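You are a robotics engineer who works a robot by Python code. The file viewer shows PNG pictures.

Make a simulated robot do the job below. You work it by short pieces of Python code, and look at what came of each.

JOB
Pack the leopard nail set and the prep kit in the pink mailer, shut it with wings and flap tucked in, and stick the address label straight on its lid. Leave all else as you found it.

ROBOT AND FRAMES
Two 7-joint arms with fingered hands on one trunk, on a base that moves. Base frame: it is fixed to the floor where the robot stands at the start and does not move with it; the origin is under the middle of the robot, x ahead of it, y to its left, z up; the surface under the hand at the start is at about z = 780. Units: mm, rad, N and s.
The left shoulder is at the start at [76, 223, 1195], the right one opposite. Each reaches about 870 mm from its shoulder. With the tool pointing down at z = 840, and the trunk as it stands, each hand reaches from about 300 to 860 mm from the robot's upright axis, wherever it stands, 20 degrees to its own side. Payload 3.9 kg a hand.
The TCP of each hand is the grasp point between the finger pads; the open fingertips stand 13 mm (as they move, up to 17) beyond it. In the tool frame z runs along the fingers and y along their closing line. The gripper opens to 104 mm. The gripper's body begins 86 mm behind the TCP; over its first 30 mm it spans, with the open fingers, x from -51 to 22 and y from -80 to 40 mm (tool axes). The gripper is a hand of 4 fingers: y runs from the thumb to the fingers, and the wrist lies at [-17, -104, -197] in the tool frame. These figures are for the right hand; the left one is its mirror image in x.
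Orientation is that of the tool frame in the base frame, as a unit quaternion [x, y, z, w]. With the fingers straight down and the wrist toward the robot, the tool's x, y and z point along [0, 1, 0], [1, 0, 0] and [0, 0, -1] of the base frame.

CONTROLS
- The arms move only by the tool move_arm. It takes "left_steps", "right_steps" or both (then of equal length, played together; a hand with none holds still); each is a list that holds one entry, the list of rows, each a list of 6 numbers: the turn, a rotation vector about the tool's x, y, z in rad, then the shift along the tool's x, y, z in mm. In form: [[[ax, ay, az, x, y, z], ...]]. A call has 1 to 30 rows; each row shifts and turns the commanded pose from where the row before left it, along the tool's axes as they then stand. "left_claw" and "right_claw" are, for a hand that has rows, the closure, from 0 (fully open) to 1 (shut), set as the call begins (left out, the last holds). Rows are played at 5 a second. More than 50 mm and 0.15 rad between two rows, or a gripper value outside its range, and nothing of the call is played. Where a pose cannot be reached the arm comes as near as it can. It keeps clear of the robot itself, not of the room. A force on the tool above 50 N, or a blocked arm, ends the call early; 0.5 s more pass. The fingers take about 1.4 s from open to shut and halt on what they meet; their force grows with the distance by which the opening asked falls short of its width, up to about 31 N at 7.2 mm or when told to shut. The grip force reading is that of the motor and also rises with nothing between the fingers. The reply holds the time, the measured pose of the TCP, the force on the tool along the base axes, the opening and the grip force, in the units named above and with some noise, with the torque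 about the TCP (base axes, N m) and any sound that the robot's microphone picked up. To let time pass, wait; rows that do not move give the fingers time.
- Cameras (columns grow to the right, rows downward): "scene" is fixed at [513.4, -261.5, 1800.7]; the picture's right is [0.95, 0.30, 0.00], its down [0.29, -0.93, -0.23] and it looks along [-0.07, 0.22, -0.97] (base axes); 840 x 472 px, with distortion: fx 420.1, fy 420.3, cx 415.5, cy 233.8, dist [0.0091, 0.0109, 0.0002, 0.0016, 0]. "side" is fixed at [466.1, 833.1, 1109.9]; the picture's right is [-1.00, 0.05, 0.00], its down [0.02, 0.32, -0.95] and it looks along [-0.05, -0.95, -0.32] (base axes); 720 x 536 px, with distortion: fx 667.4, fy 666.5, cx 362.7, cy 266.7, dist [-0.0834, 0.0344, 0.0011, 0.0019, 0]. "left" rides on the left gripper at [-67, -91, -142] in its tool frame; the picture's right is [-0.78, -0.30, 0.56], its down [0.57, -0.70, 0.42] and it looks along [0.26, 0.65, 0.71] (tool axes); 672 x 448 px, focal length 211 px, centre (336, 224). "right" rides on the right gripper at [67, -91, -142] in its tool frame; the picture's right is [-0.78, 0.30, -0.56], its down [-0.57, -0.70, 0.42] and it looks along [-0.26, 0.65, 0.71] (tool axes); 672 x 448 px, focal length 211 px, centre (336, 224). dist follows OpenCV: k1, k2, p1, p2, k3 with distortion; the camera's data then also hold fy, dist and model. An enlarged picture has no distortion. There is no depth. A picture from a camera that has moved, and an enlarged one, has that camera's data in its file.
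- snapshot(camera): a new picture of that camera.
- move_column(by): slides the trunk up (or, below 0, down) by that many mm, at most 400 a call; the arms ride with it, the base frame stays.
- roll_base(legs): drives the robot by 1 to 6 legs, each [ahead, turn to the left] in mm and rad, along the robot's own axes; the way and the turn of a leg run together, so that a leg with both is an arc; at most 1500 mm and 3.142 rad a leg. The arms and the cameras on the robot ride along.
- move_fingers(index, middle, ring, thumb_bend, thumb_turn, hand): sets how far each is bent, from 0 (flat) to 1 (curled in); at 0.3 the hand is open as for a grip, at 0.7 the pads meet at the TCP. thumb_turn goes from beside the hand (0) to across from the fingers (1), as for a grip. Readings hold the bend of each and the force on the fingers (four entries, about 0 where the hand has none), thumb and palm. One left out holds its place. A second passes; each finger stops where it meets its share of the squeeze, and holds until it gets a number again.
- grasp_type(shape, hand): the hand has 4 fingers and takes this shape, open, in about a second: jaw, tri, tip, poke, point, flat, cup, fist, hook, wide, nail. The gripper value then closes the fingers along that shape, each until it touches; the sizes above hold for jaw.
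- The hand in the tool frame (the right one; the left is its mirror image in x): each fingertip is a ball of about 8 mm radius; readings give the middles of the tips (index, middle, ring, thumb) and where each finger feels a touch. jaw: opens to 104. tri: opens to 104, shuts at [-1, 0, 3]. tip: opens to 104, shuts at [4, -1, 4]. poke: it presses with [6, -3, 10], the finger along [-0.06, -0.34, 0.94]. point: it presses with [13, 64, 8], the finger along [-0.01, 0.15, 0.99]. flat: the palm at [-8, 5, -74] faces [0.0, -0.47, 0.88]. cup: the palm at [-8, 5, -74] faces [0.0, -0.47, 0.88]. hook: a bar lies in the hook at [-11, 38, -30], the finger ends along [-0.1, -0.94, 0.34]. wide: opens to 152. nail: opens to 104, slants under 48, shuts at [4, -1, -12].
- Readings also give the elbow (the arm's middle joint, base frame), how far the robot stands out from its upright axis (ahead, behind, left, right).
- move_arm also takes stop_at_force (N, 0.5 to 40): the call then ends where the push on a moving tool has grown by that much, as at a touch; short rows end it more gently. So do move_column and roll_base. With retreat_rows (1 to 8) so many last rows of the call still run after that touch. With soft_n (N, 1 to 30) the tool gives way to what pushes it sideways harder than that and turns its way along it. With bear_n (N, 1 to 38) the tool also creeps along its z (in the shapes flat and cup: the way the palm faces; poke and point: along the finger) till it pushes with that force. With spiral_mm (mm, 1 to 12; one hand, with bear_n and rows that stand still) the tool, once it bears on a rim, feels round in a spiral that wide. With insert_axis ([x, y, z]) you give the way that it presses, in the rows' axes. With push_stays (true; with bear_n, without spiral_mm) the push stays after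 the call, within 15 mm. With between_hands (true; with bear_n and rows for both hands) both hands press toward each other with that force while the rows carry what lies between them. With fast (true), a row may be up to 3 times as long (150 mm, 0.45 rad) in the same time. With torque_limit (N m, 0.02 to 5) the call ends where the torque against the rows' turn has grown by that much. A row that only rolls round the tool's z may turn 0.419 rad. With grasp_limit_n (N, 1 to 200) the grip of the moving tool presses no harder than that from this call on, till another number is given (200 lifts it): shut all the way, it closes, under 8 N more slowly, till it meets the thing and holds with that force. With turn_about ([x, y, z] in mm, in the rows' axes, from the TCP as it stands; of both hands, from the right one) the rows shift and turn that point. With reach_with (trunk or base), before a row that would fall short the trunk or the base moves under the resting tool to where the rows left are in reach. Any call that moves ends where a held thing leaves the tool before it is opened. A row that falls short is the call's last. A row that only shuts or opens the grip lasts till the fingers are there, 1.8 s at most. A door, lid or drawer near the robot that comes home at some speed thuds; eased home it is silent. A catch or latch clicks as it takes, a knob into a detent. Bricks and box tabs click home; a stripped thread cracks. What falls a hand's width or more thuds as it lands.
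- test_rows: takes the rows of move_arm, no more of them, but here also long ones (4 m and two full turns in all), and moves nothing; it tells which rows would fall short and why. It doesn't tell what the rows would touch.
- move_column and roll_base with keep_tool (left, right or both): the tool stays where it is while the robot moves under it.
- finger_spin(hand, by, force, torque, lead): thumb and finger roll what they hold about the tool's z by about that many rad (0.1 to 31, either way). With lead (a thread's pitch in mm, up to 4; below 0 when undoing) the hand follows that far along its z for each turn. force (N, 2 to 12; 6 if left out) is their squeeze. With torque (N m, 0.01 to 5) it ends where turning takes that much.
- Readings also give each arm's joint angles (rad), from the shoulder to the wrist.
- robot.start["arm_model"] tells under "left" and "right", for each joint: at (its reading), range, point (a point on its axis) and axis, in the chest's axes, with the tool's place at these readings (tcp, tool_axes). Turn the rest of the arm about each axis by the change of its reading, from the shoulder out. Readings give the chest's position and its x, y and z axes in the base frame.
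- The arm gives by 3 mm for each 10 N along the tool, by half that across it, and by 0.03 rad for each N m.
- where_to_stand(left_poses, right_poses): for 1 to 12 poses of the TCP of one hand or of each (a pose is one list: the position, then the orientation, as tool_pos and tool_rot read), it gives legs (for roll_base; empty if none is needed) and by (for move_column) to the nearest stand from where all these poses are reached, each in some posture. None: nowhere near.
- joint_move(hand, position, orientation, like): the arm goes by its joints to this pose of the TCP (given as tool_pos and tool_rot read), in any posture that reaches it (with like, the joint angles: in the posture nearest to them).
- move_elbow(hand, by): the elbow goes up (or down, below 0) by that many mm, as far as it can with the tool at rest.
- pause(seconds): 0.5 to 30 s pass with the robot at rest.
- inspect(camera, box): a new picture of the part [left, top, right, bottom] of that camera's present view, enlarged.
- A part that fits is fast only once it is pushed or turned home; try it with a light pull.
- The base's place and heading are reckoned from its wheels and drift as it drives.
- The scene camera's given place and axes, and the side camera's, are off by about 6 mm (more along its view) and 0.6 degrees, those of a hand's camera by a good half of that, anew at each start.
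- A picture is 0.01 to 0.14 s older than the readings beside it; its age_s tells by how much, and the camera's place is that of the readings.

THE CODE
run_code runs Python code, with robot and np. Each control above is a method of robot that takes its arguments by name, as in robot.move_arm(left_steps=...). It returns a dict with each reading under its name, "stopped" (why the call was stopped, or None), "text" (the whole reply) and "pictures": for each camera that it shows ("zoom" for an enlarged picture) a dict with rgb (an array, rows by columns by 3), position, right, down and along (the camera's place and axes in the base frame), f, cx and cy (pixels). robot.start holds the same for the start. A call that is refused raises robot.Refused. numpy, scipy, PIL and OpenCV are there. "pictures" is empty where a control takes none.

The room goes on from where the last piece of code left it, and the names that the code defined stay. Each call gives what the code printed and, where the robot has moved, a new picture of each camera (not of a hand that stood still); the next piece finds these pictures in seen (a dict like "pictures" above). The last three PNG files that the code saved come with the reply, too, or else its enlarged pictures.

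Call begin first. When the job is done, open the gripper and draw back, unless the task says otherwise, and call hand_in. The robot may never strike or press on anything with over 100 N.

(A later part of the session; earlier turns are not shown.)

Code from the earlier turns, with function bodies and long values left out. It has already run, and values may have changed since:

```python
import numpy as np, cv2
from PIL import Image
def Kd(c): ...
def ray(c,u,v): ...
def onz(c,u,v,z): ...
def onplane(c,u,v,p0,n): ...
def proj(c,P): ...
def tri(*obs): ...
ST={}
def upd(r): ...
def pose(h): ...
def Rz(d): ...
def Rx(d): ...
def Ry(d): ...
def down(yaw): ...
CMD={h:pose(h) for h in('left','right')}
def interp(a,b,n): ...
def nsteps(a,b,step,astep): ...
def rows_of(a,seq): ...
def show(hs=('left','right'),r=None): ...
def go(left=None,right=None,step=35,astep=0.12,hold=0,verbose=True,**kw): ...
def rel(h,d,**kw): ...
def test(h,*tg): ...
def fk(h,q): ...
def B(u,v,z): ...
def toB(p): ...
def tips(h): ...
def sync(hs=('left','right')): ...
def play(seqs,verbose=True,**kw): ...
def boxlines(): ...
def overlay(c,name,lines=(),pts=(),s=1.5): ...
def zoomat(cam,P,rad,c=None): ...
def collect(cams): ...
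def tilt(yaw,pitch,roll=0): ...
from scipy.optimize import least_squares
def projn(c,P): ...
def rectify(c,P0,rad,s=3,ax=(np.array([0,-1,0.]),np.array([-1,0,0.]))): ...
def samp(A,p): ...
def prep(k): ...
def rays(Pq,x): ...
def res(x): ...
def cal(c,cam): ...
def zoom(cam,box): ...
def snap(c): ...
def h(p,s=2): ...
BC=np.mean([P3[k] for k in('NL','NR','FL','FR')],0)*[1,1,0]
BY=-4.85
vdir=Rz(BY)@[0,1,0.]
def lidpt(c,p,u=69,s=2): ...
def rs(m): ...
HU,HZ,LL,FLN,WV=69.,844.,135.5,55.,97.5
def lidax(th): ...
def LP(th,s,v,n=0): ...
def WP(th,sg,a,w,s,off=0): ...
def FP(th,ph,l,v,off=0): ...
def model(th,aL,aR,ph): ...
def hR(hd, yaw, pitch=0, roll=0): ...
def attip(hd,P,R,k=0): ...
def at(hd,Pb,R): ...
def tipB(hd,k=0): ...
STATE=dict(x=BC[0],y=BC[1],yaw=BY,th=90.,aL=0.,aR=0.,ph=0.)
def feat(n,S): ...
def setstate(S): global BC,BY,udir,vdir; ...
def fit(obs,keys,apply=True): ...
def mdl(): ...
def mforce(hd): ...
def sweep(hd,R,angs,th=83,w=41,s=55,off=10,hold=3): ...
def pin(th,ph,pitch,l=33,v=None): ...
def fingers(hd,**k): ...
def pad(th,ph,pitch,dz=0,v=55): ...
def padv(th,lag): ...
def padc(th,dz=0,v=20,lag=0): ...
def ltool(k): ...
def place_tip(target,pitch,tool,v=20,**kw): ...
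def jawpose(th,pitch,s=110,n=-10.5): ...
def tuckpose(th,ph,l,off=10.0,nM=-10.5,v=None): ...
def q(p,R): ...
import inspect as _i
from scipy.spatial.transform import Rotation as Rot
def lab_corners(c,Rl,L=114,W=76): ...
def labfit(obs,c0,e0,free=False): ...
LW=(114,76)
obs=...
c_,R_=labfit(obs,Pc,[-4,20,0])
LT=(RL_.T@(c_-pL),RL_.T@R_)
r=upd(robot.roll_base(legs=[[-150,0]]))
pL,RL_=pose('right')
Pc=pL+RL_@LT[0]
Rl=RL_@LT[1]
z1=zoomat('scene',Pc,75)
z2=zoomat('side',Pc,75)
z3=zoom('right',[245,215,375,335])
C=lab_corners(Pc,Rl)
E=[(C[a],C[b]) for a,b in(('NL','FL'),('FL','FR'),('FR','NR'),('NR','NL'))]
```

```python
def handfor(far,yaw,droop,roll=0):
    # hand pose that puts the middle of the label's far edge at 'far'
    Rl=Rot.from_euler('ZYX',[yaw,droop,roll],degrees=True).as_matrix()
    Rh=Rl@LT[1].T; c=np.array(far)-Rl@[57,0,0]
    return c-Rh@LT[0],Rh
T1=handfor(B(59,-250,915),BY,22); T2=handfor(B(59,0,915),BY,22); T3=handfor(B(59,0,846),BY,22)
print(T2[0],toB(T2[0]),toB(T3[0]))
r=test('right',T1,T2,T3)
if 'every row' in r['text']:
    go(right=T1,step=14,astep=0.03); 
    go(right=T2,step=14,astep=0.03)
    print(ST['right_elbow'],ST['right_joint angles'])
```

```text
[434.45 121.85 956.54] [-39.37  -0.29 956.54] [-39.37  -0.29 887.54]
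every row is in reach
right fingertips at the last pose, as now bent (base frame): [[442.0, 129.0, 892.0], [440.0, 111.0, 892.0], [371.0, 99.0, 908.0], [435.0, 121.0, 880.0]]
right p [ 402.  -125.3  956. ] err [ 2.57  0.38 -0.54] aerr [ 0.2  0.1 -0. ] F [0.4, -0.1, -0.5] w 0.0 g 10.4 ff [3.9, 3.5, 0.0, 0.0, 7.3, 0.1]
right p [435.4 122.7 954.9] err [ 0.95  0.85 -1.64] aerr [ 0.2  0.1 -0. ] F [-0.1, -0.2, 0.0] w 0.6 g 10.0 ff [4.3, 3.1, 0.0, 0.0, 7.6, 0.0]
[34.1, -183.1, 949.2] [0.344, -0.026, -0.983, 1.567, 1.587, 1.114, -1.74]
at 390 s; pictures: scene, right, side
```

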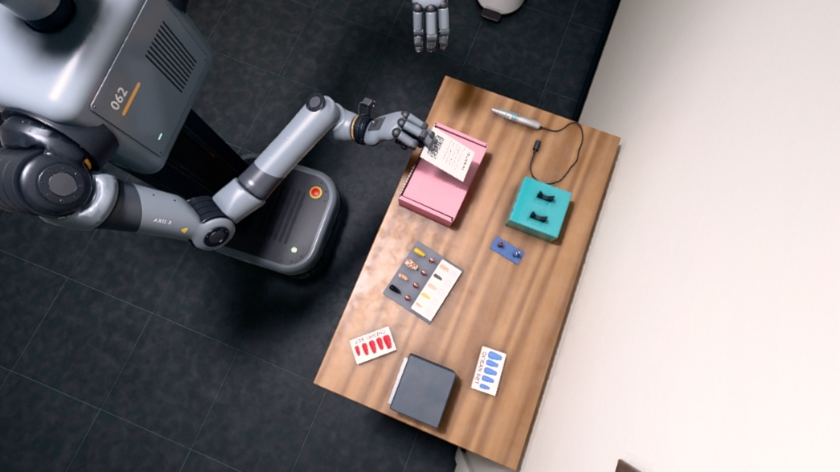

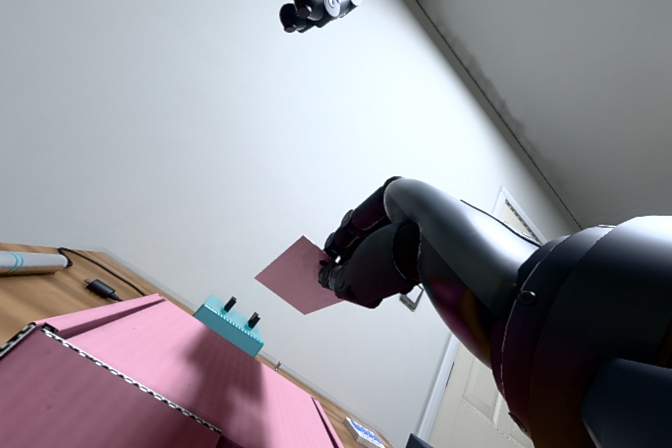

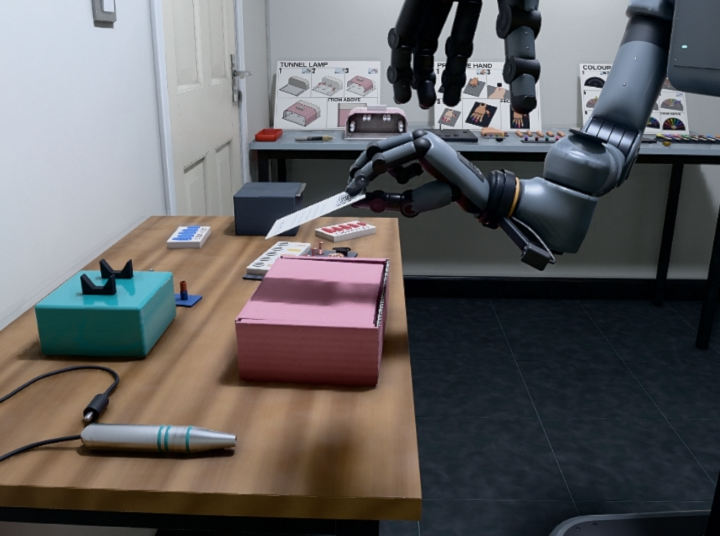

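```python
sync(['right'])
pL,RL_=pose('right'); Pc=pL+RL_@LT[0]; Rl=RL_@LT[1]
z1=zoom('scene',[375,115,515,235]); z2=zoom('side',[225,170,415,330]); z3=zoom('right',[245,215,375,335])
for n,z in zip('abc',(z1,z2,z3)): Image.fromarray(z['rgb']).resize((int(z['rgb'].shape[1]*1.6),int(z['rgb'].shape[0]*1.6)),Image.BICUBIC).save(n+'.png'); print(z['rgb'].shape)
```

```text
(475, 840, 3)
(540, 720, 3)
(448, 672, 3)
at 391 s; pictures: scene, side, a.png, b.png, c.png
```

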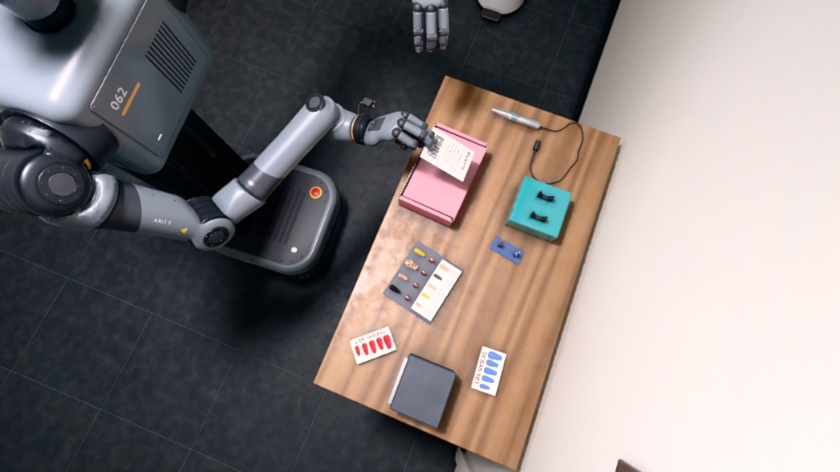

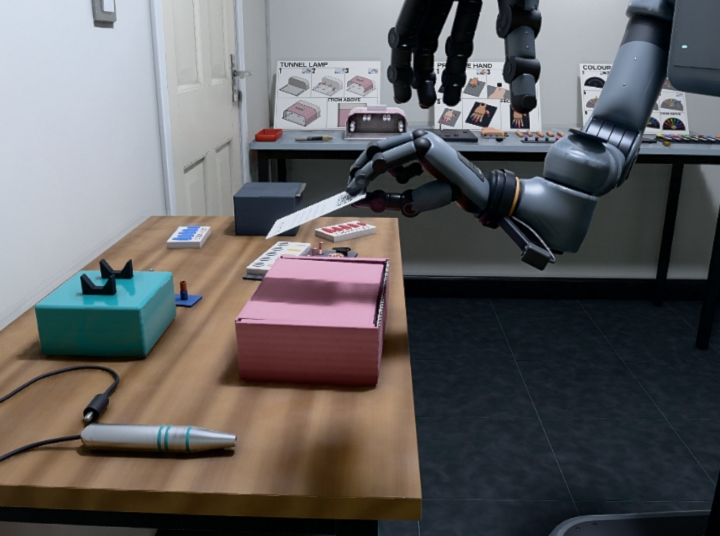

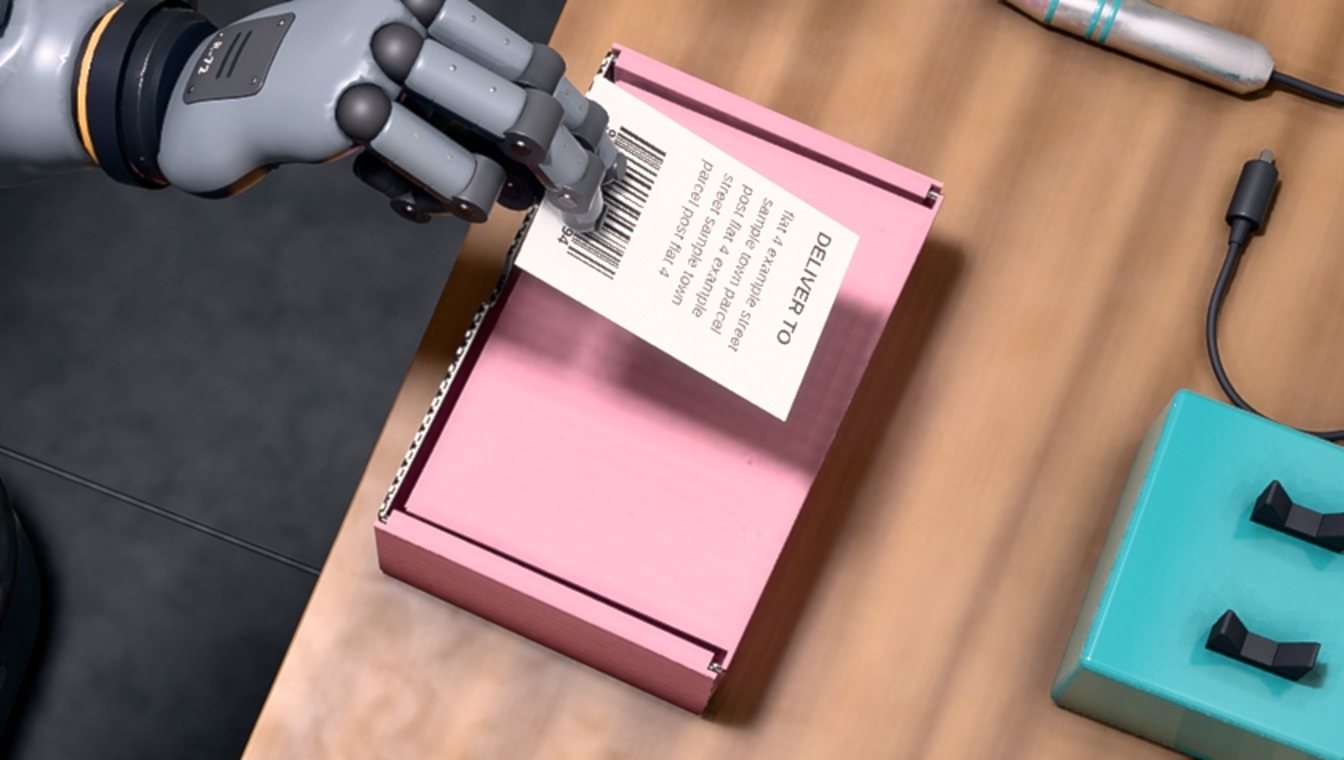

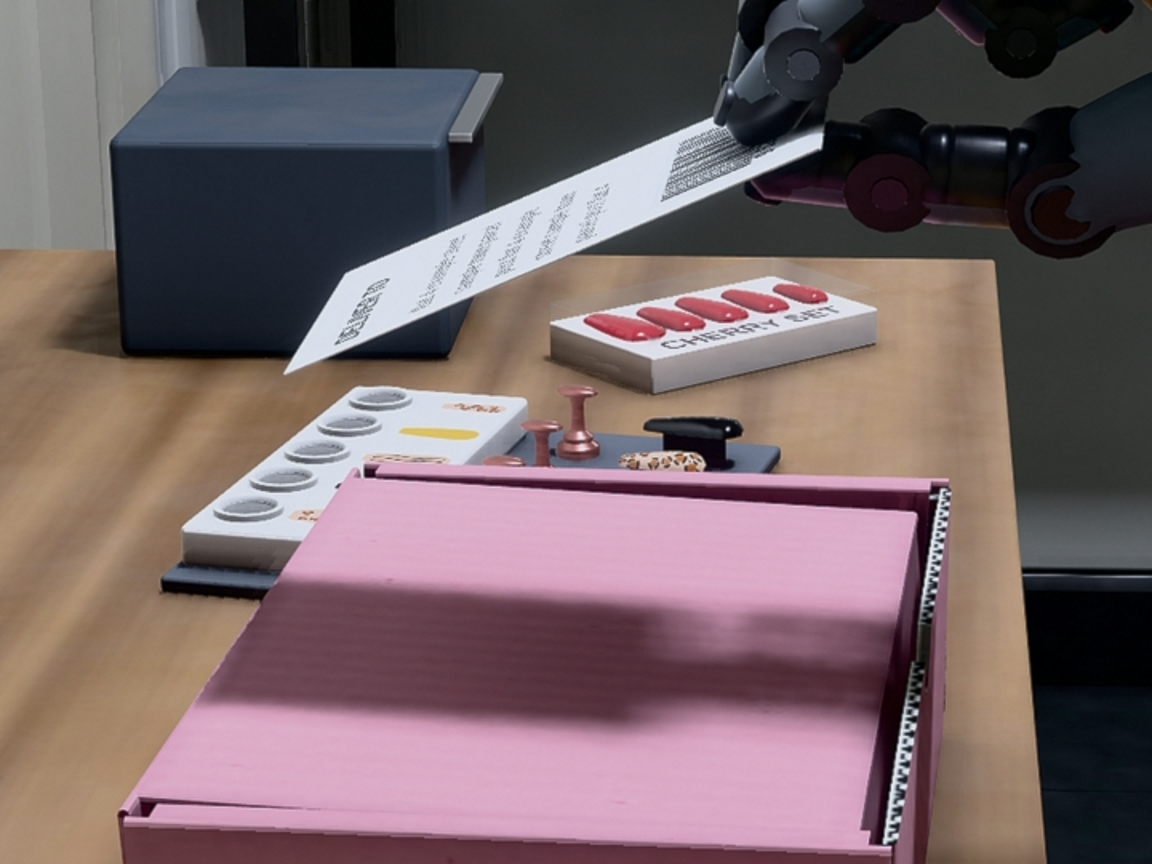

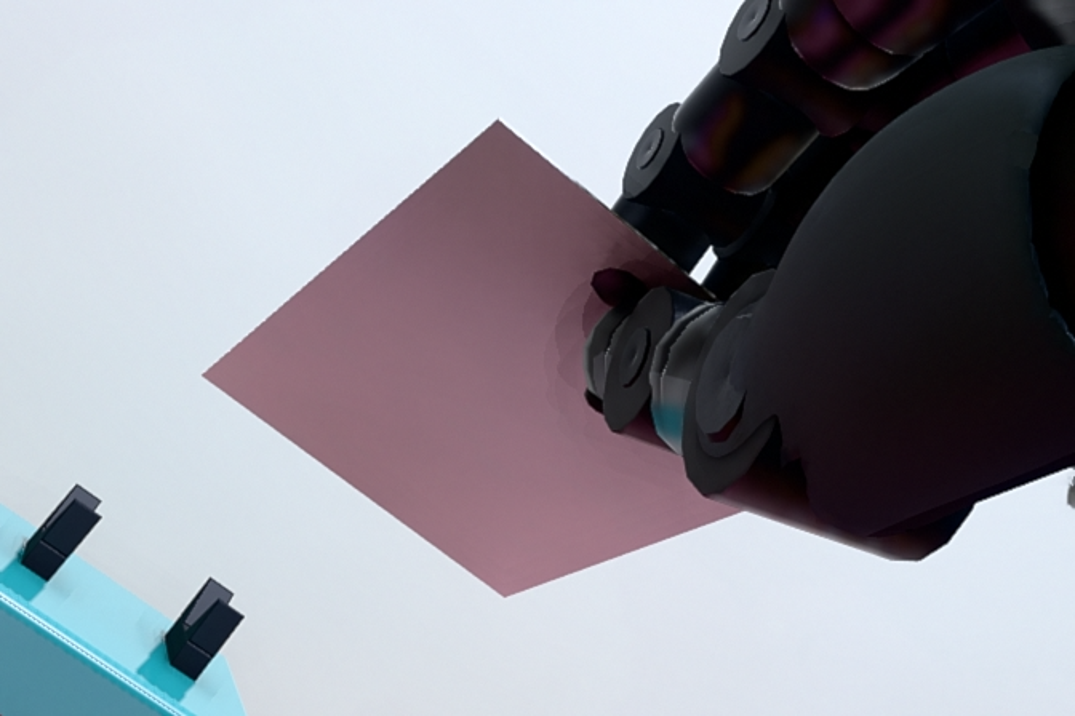

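```python
s=1.6
obs=[(z1,s,{'NL':(598,74),'FL':(859,237),'FR':(786,421),'NR':(515,264)}),(z2,s,{'FL':(284,375),'FR':(346,273),'NL':(823,148)})]
cw,Rw=labfit(obs,Pc,[-8,22,0])
ch,Rh=labfit([(z3,s,{'NL':(499,119),'FL':(202,376),'FR':(505,597)})],Pc,[-8,22,0])
print('fixed - hand',cw-ch, toB(cw))
P,e=tri((z1,*h((405,511),s)),(z2,*h((916,513),s)));print('lid front right',toB(P),e)
P,e=tri((z1,*h((376,523),s)),(z2,*h((949,480),s)));print('NR',toB(P),e)
P,e=tri((z1,*h((942,190),s)),(z2,*h((119,814),s)));print('FL',toB(P),e)
P,e=tri((z1,*h((727,668),s)),(z2,*h((356,468),s)));print('FR',toB(P),e)
P,e=tri((z1,*h((615,44),s)),(z2,*h((890,848),s)));print('NL',toB(P),e)
print(LL)
```

```text
[476.33 119.61 934.75  -5.47  24.02  -0.48] res [-0.2  0.4  0.1 -0.2 -0.4 -0.2  0.2 -0.1 -0.  -0.   0.1 -0.1 -0.3  0. ]
[478.94 117.73 934.04  -5.61  24.1   -0.41] res [-0.  0. -0.  0.  0. -0.]
fixed - hand [-2.6   1.87  0.72] [  2.41   3.36 934.75]
lid front right [-63.31 -99.37 839.21] [0.1, 0.1]
NR [ -70.45 -109.74  844.28] [0.1, 0.1]
FL [ 71.62 106.17 844.63] [0.4, 0.4]
FR [  72.35 -105.5   843.9 ] [0.5, 0.5]
NL [-70.12 108.5  845.  ] [0.3, 0.3]
135.5
at 391 s; pictures: none, as the robot has not moved
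```

```python
OFF=cw-ch
LT=(RL_.T@(ch-pL),RL_.T@Rh)
def Bk(u,v,z): return B(u,v,z)-OFF
upd(robot.grasp_type(shape='poke',hand='left')); sync(['left'])
print(ST['left_fingertips'],ST['left_bend'])
RP=hR('left',80,28)
PK=np.array(ST['left_fingertips'][0])
def pokeat(u,v,z,R=None):
    R=RP if R is None else R
    return (Bk(u,v,z)-R@PK,R)
r=test('left',pokeat(45,90,1050),pokeat(45,60,970),pokeat(45,0,920),pokeat(45,0,850),pokeat(-45,-30,845),pokeat(55,-30,845))
```

```text
[[-7.2, 0.4, 3.5], [11.2, -2.7, -46.4], [30.4, -6.8, -54.1], [-6.6, -3.7, -39.4]] [0.71, 0.93, 0.95, 1.0, 1.0]
left hand would fall short: row 4, 6 (row 4: the arm is stretched; short by 11.0 mm and 0.0 rad; the last pose is in reach with the trunk moved by -50.0 mm; with reach_with the robot looks for a place from which the rows are in reach)
left fingertips at the last pose, as now bent (base frame): [[526.0, 77.0, 844.0], [544.0, 105.0, 886.0], [562.0, 113.0, 891.0], [526.0, 101.0, 881.0]]
at 393 s; pictures: scene, left, side
```

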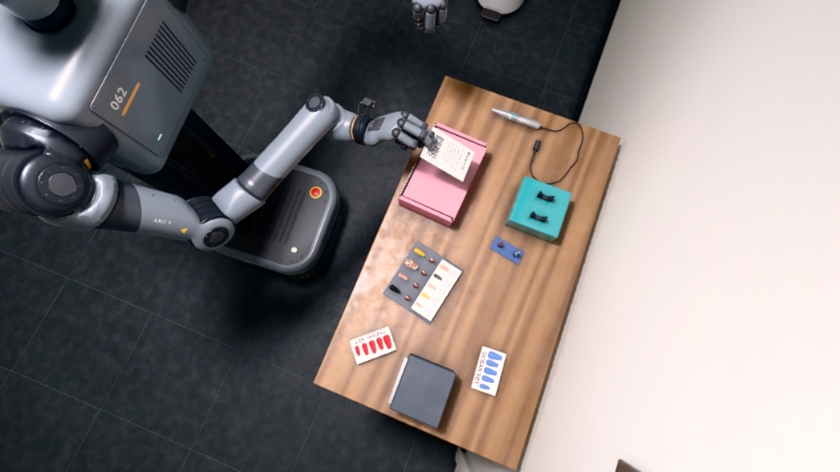

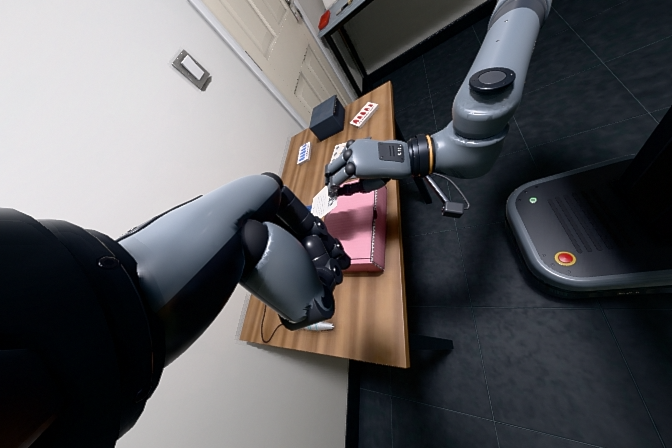

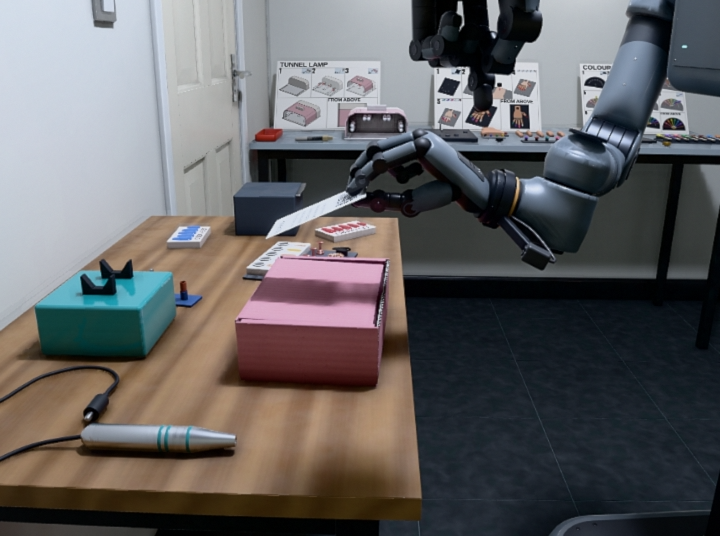

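```python
r=upd(robot.move_column(by=-100,keep_tool='both')); print(r['stopped'],ST['chest position'],ST['robot x, y, heading']); sync()
print(pose('right')[0],ST['right_elbow'],ST['right_joint angles'],ST['right_finger forces'])
r=test('left',pokeat(45,90,1050),pokeat(45,60,970),pokeat(45,0,920),pokeat(45,0,850),pokeat(-45,-30,845),pokeat(55,-30,845))
r=test('right',handfor(Bk(60,0,846),BY,22),(Bk(-42,0,860),CMD['right'][1]),(Bk(-120,0,865),CMD['right'][1]),(Bk(-120,-100,900),CMD['right'][1]))
z3=zoom('right',[245,215,375,335]); Image.fromarray(z3['rgb']).resize((1075,716),Image.BICUBIC).save('c.png')
```

```text
None [-144.5, 0.1, 1118.0] [-142.2, 4.3, -0.01]
[435.1 122.6 956.3] [38.4, -181.1, 855.7] [0.36, -0.044, -0.887, 1.805, 1.745, 1.047, -2.044] [3.9, 3.7, 0.0, 0.1, 7.6, 0.0]
every row is in reach
left fingertips at the last pose, as now bent (base frame): [[525.0, 78.0, 846.0], [543.0, 104.0, 887.0], [561.0, 112.0, 893.0], [525.0, 101.0, 882.0]]
every row is in reach
right fingertips at the last pose, as now bent (base frame): [[349.0, 39.0, 903.0], [347.0, 21.0, 903.0], [279.0, 9.0, 919.0], [343.0, 31.0, 891.0]]
at 396 s; pictures: scene, side, c.png
```

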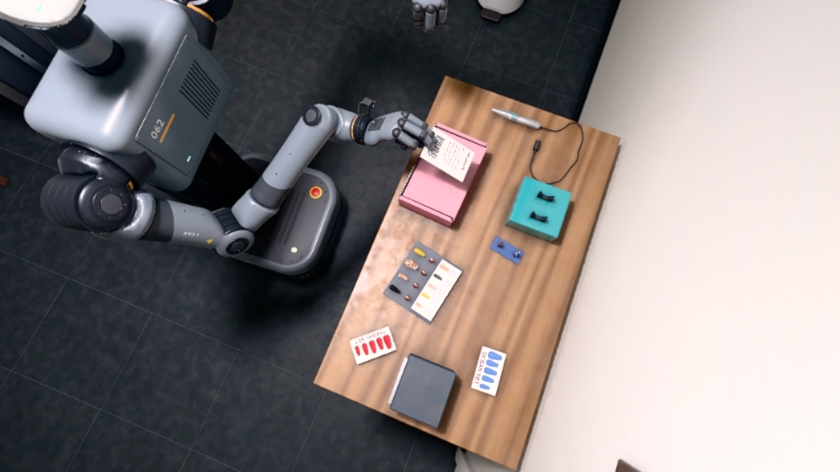

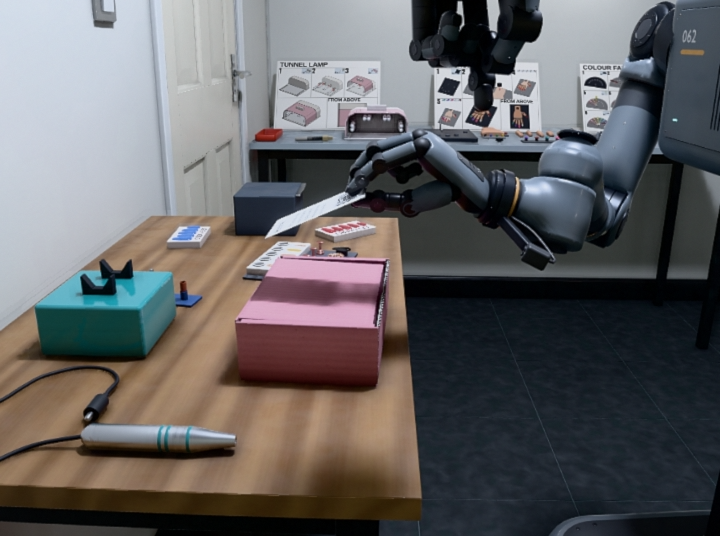

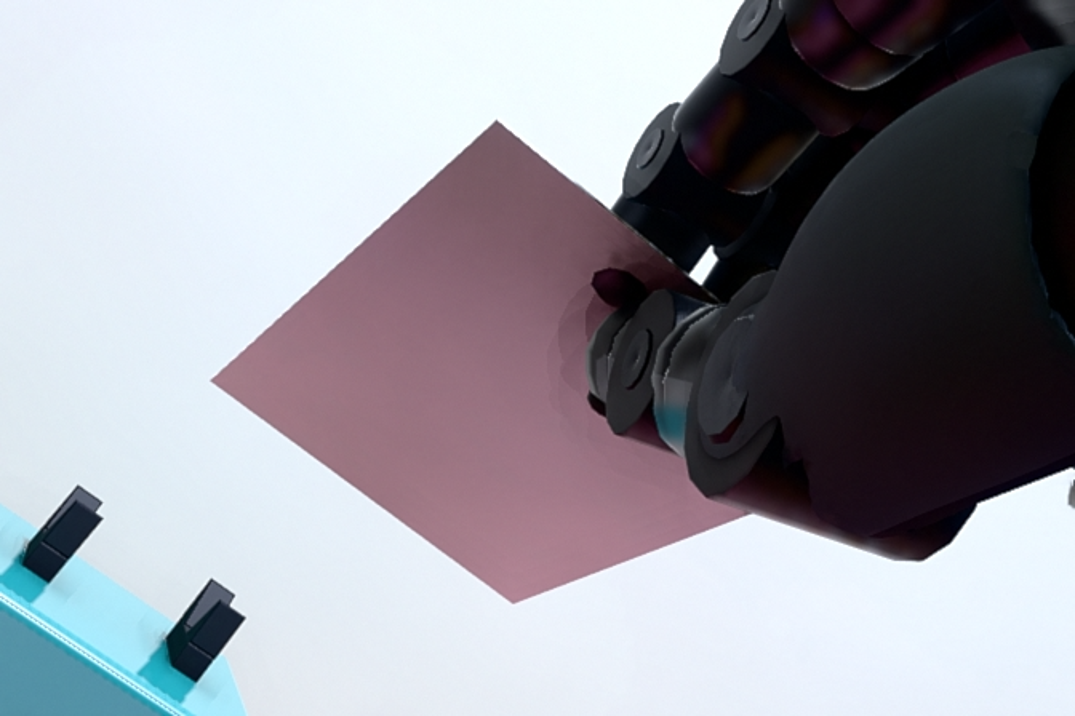

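```python
pL,RL_=pose('right'); Pc=pL+RL_@LT[0]
ch,Rh=labfit([(z3,1.6,{'NL':(496,120),'FL':(211,381),'FR':(514,603)})],Pc,[-8,22,0])
LT=(RL_.T@(ch-pL),RL_.T@Rh)
T=handfor(Bk(60,0,858),BY,22)
go(right=T,step=10,astep=0.03)
go(left=pokeat(50,100,1040),step=30)
go(left=pokeat(48,70,940),step=25)
sync()
from scipy.ndimage import map_coordinates, gaussian_filter
def edgefit(cams,c0,R0_,fixplane=False,win=(10,4),excl=None):
    e0=Rot.from_matrix(R0_).as_euler('ZYX',degrees=True); x=np.r_[c0,e0]
    names=(('NL','FL'),('FL','FR'),('FR','NR'),('NR','NL'))
    for w in win:
        C=lab_corners(x[:3],Rot.from_euler('ZYX',x[3:],degrees=True).as_matrix()); pts=[]
        for c in cams:
            g=c['rgb'].astype(float); G=gaussian_filter(g.min(2),0.8); cc=proj(c,x[:3])[0]
            for a,b in names:
                qa,qb=proj(c,[C[a],C[b]]); d=(qb-qa)/np.linalg.norm(qb-qa); n=np.array([-d[1],d[0]])
                if n@(qa-cc)<0: n=-n
                for t in np.linspace(.06,.94,24):
                    q0=qa+t*(qb-qa); ss=np.arange(-w,w+.01,.25)
                    v=map_coordinates(G,[(q0[1]+ss*n[1]),(q0[0]+ss*n[0])],order=1,mode='nearest'); dv=-np.gradient(v)
                    i=dv.argmax()
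                    if 2<i<len(ss)-3 and dv[i]>1.5 and v[max(0,i-10)]>120:
                        lo,hi=max(0,i-4),i+5; ww=np.clip(dv[lo:hi]-dv[i]*.5,0,None)
                        pts.append((c,a,b,q0+n*(ss[lo:hi]@ww/ww.sum())))
        def f(y):
            C=lab_corners(y[:3],Rot.from_euler('ZYX',y[3:],degrees=True).as_matrix()); Q={}
            for c in cams:
                q=proj(c,[C[k] for k in('NL','FL','FR','NR')]); Q[id(c)]=dict(zip(('NL','FL','FR','NR'),q))
            o=[]
            for c,a,b,q in pts:
                qa,qb=Q[id(c)][a],Q[id(c)][b]; d=(qb-qa)/np.linalg.norm(qb-qa)
                o.append(d[0]*(q-qa)[1]-d[1]*(q-qa)[0])
            return np.r_[o,(y-x)*0.02]
        s_=least_squares(f,x,loss='cauchy',f_scale=0.7); x=s_.x
    Rl=Rot.from_euler('ZYX',x[3:],degrees=True).as_matrix()
    print('label centre (box)',toB(x[:3]).round(1),'yaw-BY %.2f droop %.1f roll %.1f'%(x[3]-BY,x[4],x[5]),'n',len(pts),'med',np.median(np.abs(s_.fun[:-6])).round(2))
    print({k:toB(v).round(1).tolist() for k,v in lab_corners(x[:3],Rl).items()})
    return x[:3],Rl
def labedges(c,Rl):
    C=lab_corners(c,Rl); return [(C[a],C[b]) for a,b in(('NL','FL'),('FL','FR'),('FR','NR'),('NR','NL'))]
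def look(c0,R0_,draw=True):
    global z1,z2
    z1=zoom('scene',[375,115,515,235]); z2=zoom('side',[225,190,415,350])
    c,Rl=edgefit([z1,z2],c0,R0_,win=(14,6,4))
    overlay(z1,'a.png',labedges(c,Rl) if draw else [],s=1.6); overlay(z2,'b.png',labedges(c,Rl) if draw else [],s=1.6)
    return c,Rl
pL,RL_=pose('right'); cw,Rw=look(pL+RL_@LT[0]+OFF,RL_@LT[1])
```

```text
[478.83 117.44 934.76  -6.7   23.82  -0.33] res [ 0. -0.  0. -0. -0.  0.]
right p [439.6 120.7 898. ] err [ 0.69  0.68 -0.76] aerr [-0.1  0.1  0.3] F [0.7, -0.8, 0.5] w 0.1 g 10.0 ff [4.1, 3.8, 0.0, 0.0, 8.0, 0.0]
left p [ 545.5  205.8 1043.2] err [-1.22 -3.2   1.01] aerr [ 0.1  0.  -0.1] F [0.6, -0.3, -0.3] w 0.0 g 0.1 ff [0.0, 0.0, 0.0, 0.0, 0.1, 0.0]
left p [541.2 177.7 943.4] err [ 0.66 -1.87  1.21] aerr [ 0.1  0.  -0.1] F [0.4, 0.1, 0.3] w 0.0 g 0.0 ff [0.0, 0.0, 0.0, 0.0, 0.0, 0.0]
label centre (box) [  8.5  -0.1 879.3] yaw-BY 0.51 droop 22.1 roll -0.5 n 151 med 0.32
{'NL': [-44.7, 37.4, 900.5], 'FL': [60.9, 38.3, 857.5], 'FR': [61.8, -37.7, 858.1], 'NR': [-43.8, -38.6, 901.1]}
at 401 s; pictures: scene, right, left, side, a.png, b.png
```

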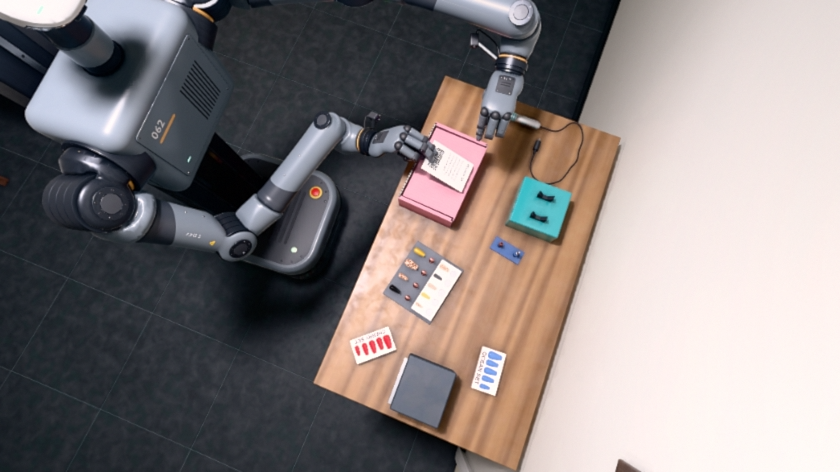

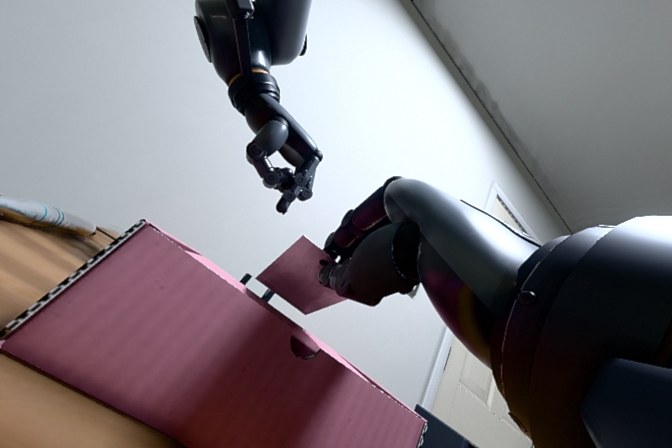

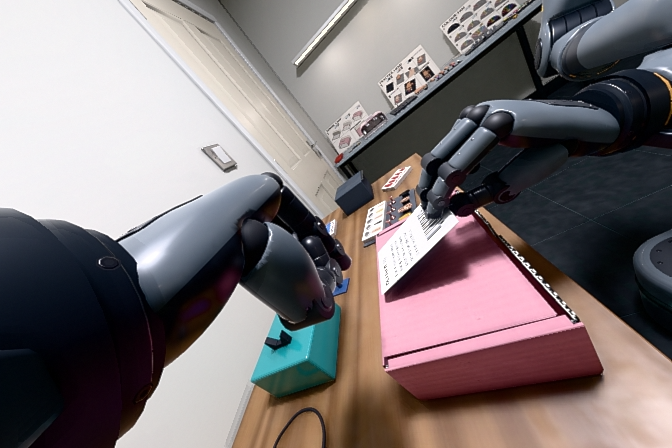

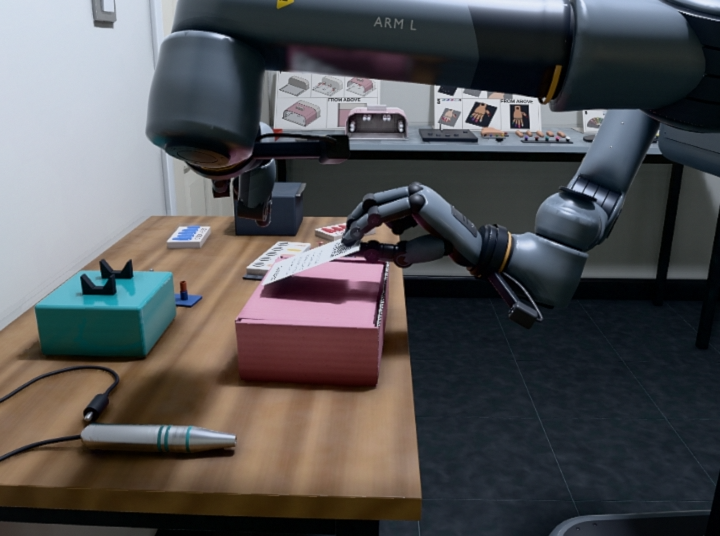

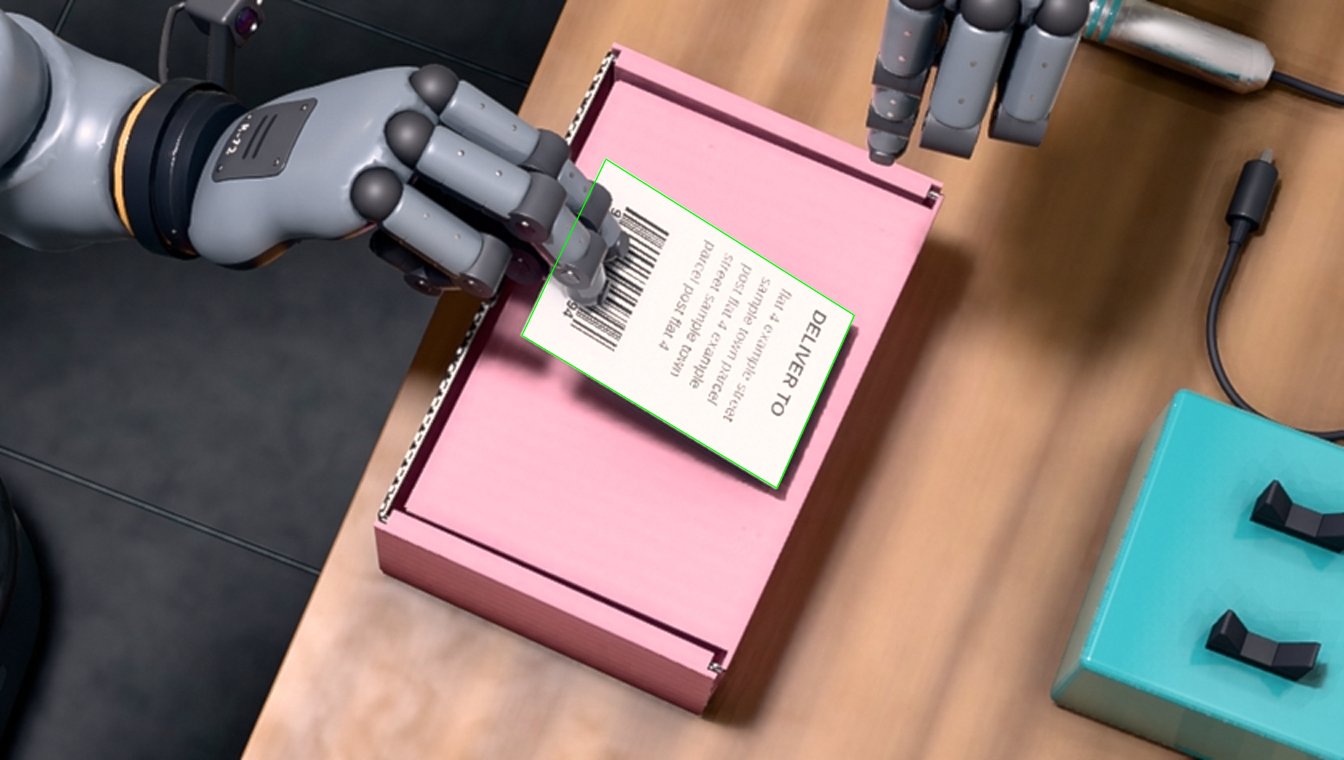

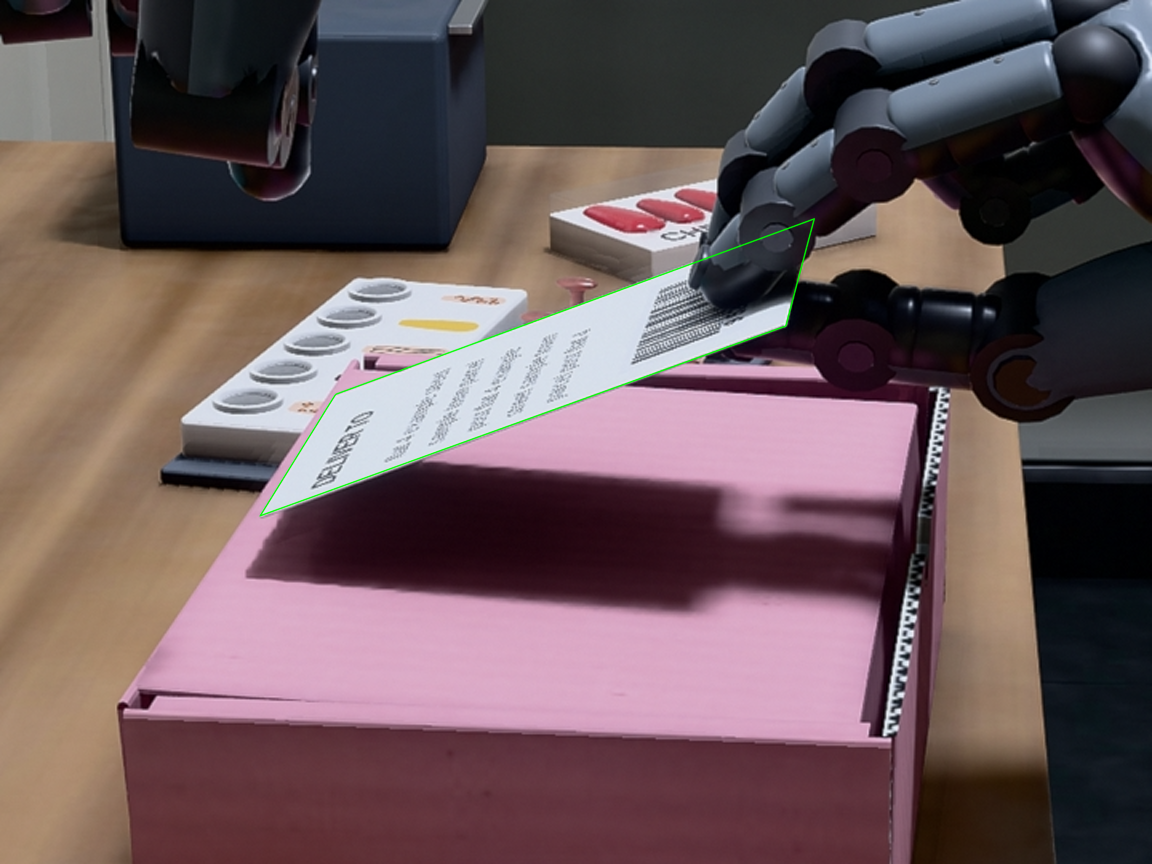

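```python
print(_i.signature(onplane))
def onv(c,px,v,s=1.6):
    o,r=ray(c,*h(px,s)); t=(v-(o-BC)@vdir)/(r@vdir); return toB(o+r*t).round(1)
print('joint1 centre',onv(z2,(853,355),8),'bottom',onv(z2,(853,389),8),'joint2 centre',onv(z2,(1020,375),11),'bottom',onv(z2,(1020,419),11))
print('thumb tip',toB(tips('right')[3]+OFF),'tcp',toB(pL+OFF))
LT=(RL_.T@(cw-OFF-pL),RL_.T@Rw)
# account for tracking error of the arm
T=handfor(Bk(60,0,845.5),BY,22)
go(right=T,step=3,astep=0.02,hold=2)
pL,RL_=pose('right'); cw,Rw=look(pL+RL_@LT[0]+OFF,RL_@LT[1])
print('tcp',toB(pL+OFF))
```

```text
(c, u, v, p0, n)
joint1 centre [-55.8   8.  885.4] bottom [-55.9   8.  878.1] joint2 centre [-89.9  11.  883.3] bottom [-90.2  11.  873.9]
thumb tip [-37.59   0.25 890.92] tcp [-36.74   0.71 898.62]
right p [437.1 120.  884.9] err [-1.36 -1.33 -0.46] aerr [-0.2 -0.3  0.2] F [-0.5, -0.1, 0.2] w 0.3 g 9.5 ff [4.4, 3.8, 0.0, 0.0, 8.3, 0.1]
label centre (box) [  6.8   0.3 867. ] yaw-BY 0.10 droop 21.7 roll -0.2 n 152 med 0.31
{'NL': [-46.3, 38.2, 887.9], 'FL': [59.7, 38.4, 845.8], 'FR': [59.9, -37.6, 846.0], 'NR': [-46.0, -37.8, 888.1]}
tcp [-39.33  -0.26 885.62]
at 403 s; pictures: scene, right, side, a.png, b.png
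```

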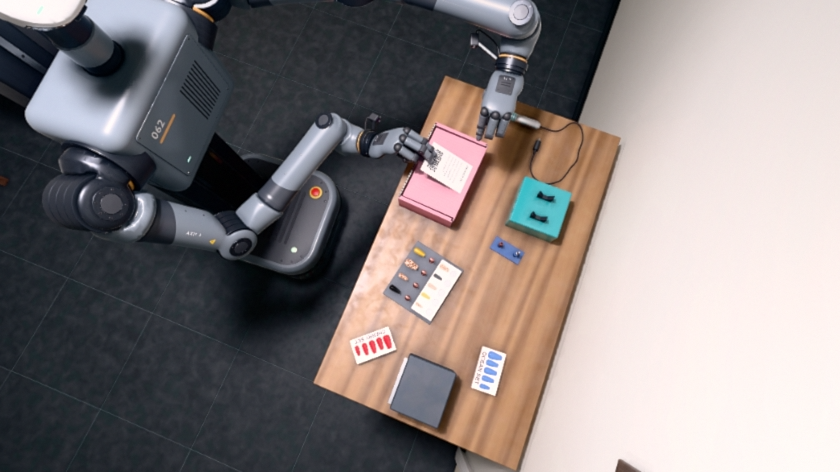

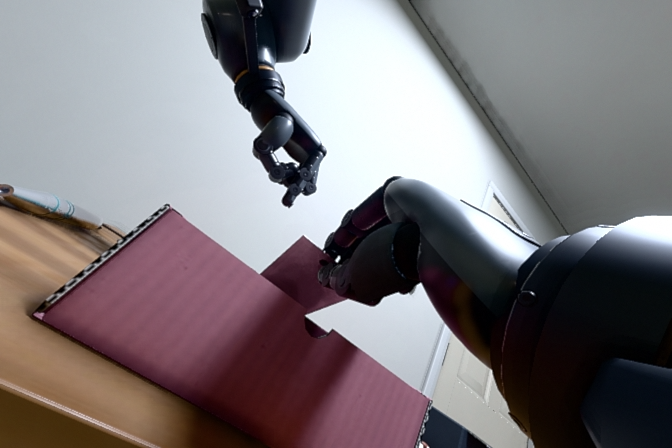

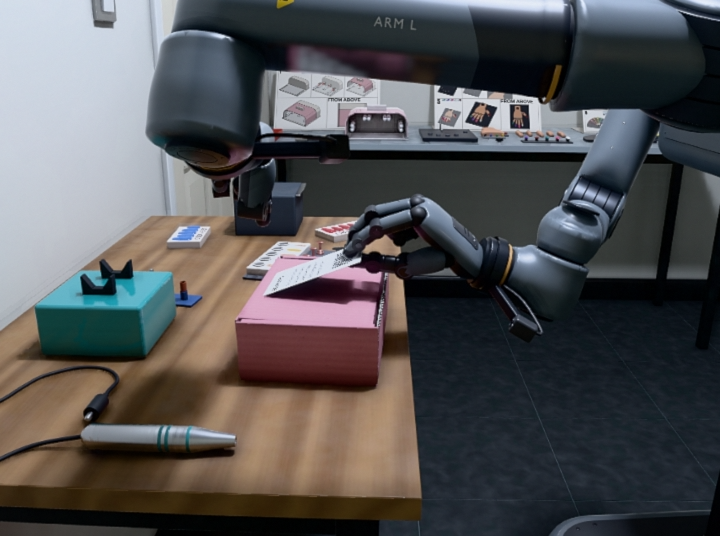

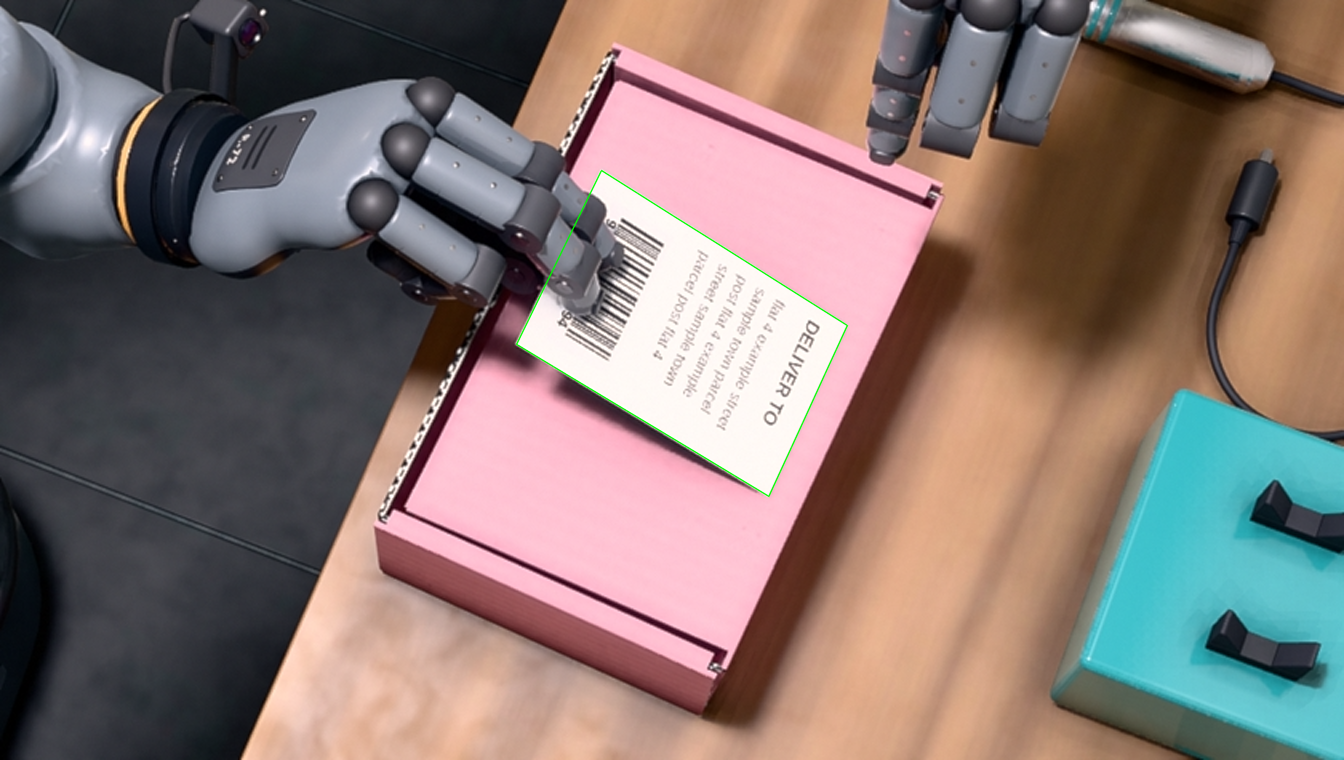

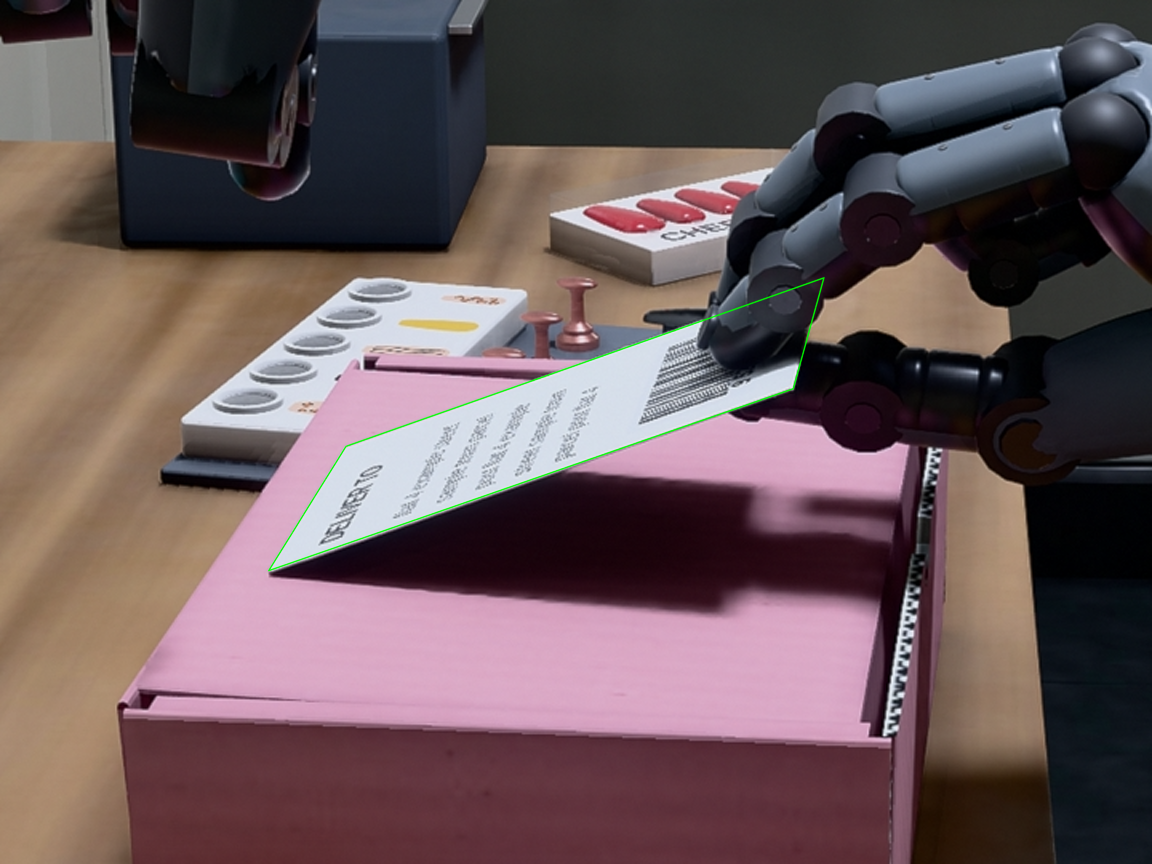

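```python
p0,Rr=CMD['right']; b0=toB(p0+OFF); print(b0)
far=np.array([59.8,845.8]); rad=np.hypot(b0[0]-far[0],b0[2]-far[1])
seq=[]
for z in np.linspace(b0[2],868,9)[1:]:
    seq.append((Bk(far[0]-np.sqrt(rad**2-(z-far[1])**2),b0[1],z),Rr))
play({'right':seq+[seq[-1]]*2},stop_at_force=3)
pL,RL_=pose('right'); print('tcp',toB(pL+OFF))
dr=np.degrees(np.arcsin((toB(pL+OFF)[2]-845.8)/rad))
Rl=Rot.from_euler('ZYX',[BY,dr,0],degrees=True).as_matrix()
cw,Rw=look(B(59.8,0.3,845.8)-Rl@[57,0,0],Rl)
```

```text
[-38.17   1.25 886.07]
right p [433.4 121.2 867. ] err [ 0.48 -0.92 -0.28] aerr [-0.3 -0.2 -0. ] F [0.6, -0.9, -0.3] w 0.6 g 10.0 ff [4.3, 4.1, 0.1, 0.0, 8.1, 0.0]
tcp [-43.16   0.41 867.72]
label centre (box) [  3.5  -0.7 856.5] yaw-BY -0.53 droop 11.5 roll -0.1 n 153 med 0.31
{'NL': [-52.0, 37.8, 867.7], 'FL': [59.7, 36.8, 845.0], 'FR': [59.0, -39.2, 845.2], 'NR': [-52.7, -38.2, 867.9]}
at 405 s; pictures: scene, right, side, a.png, b.png
```

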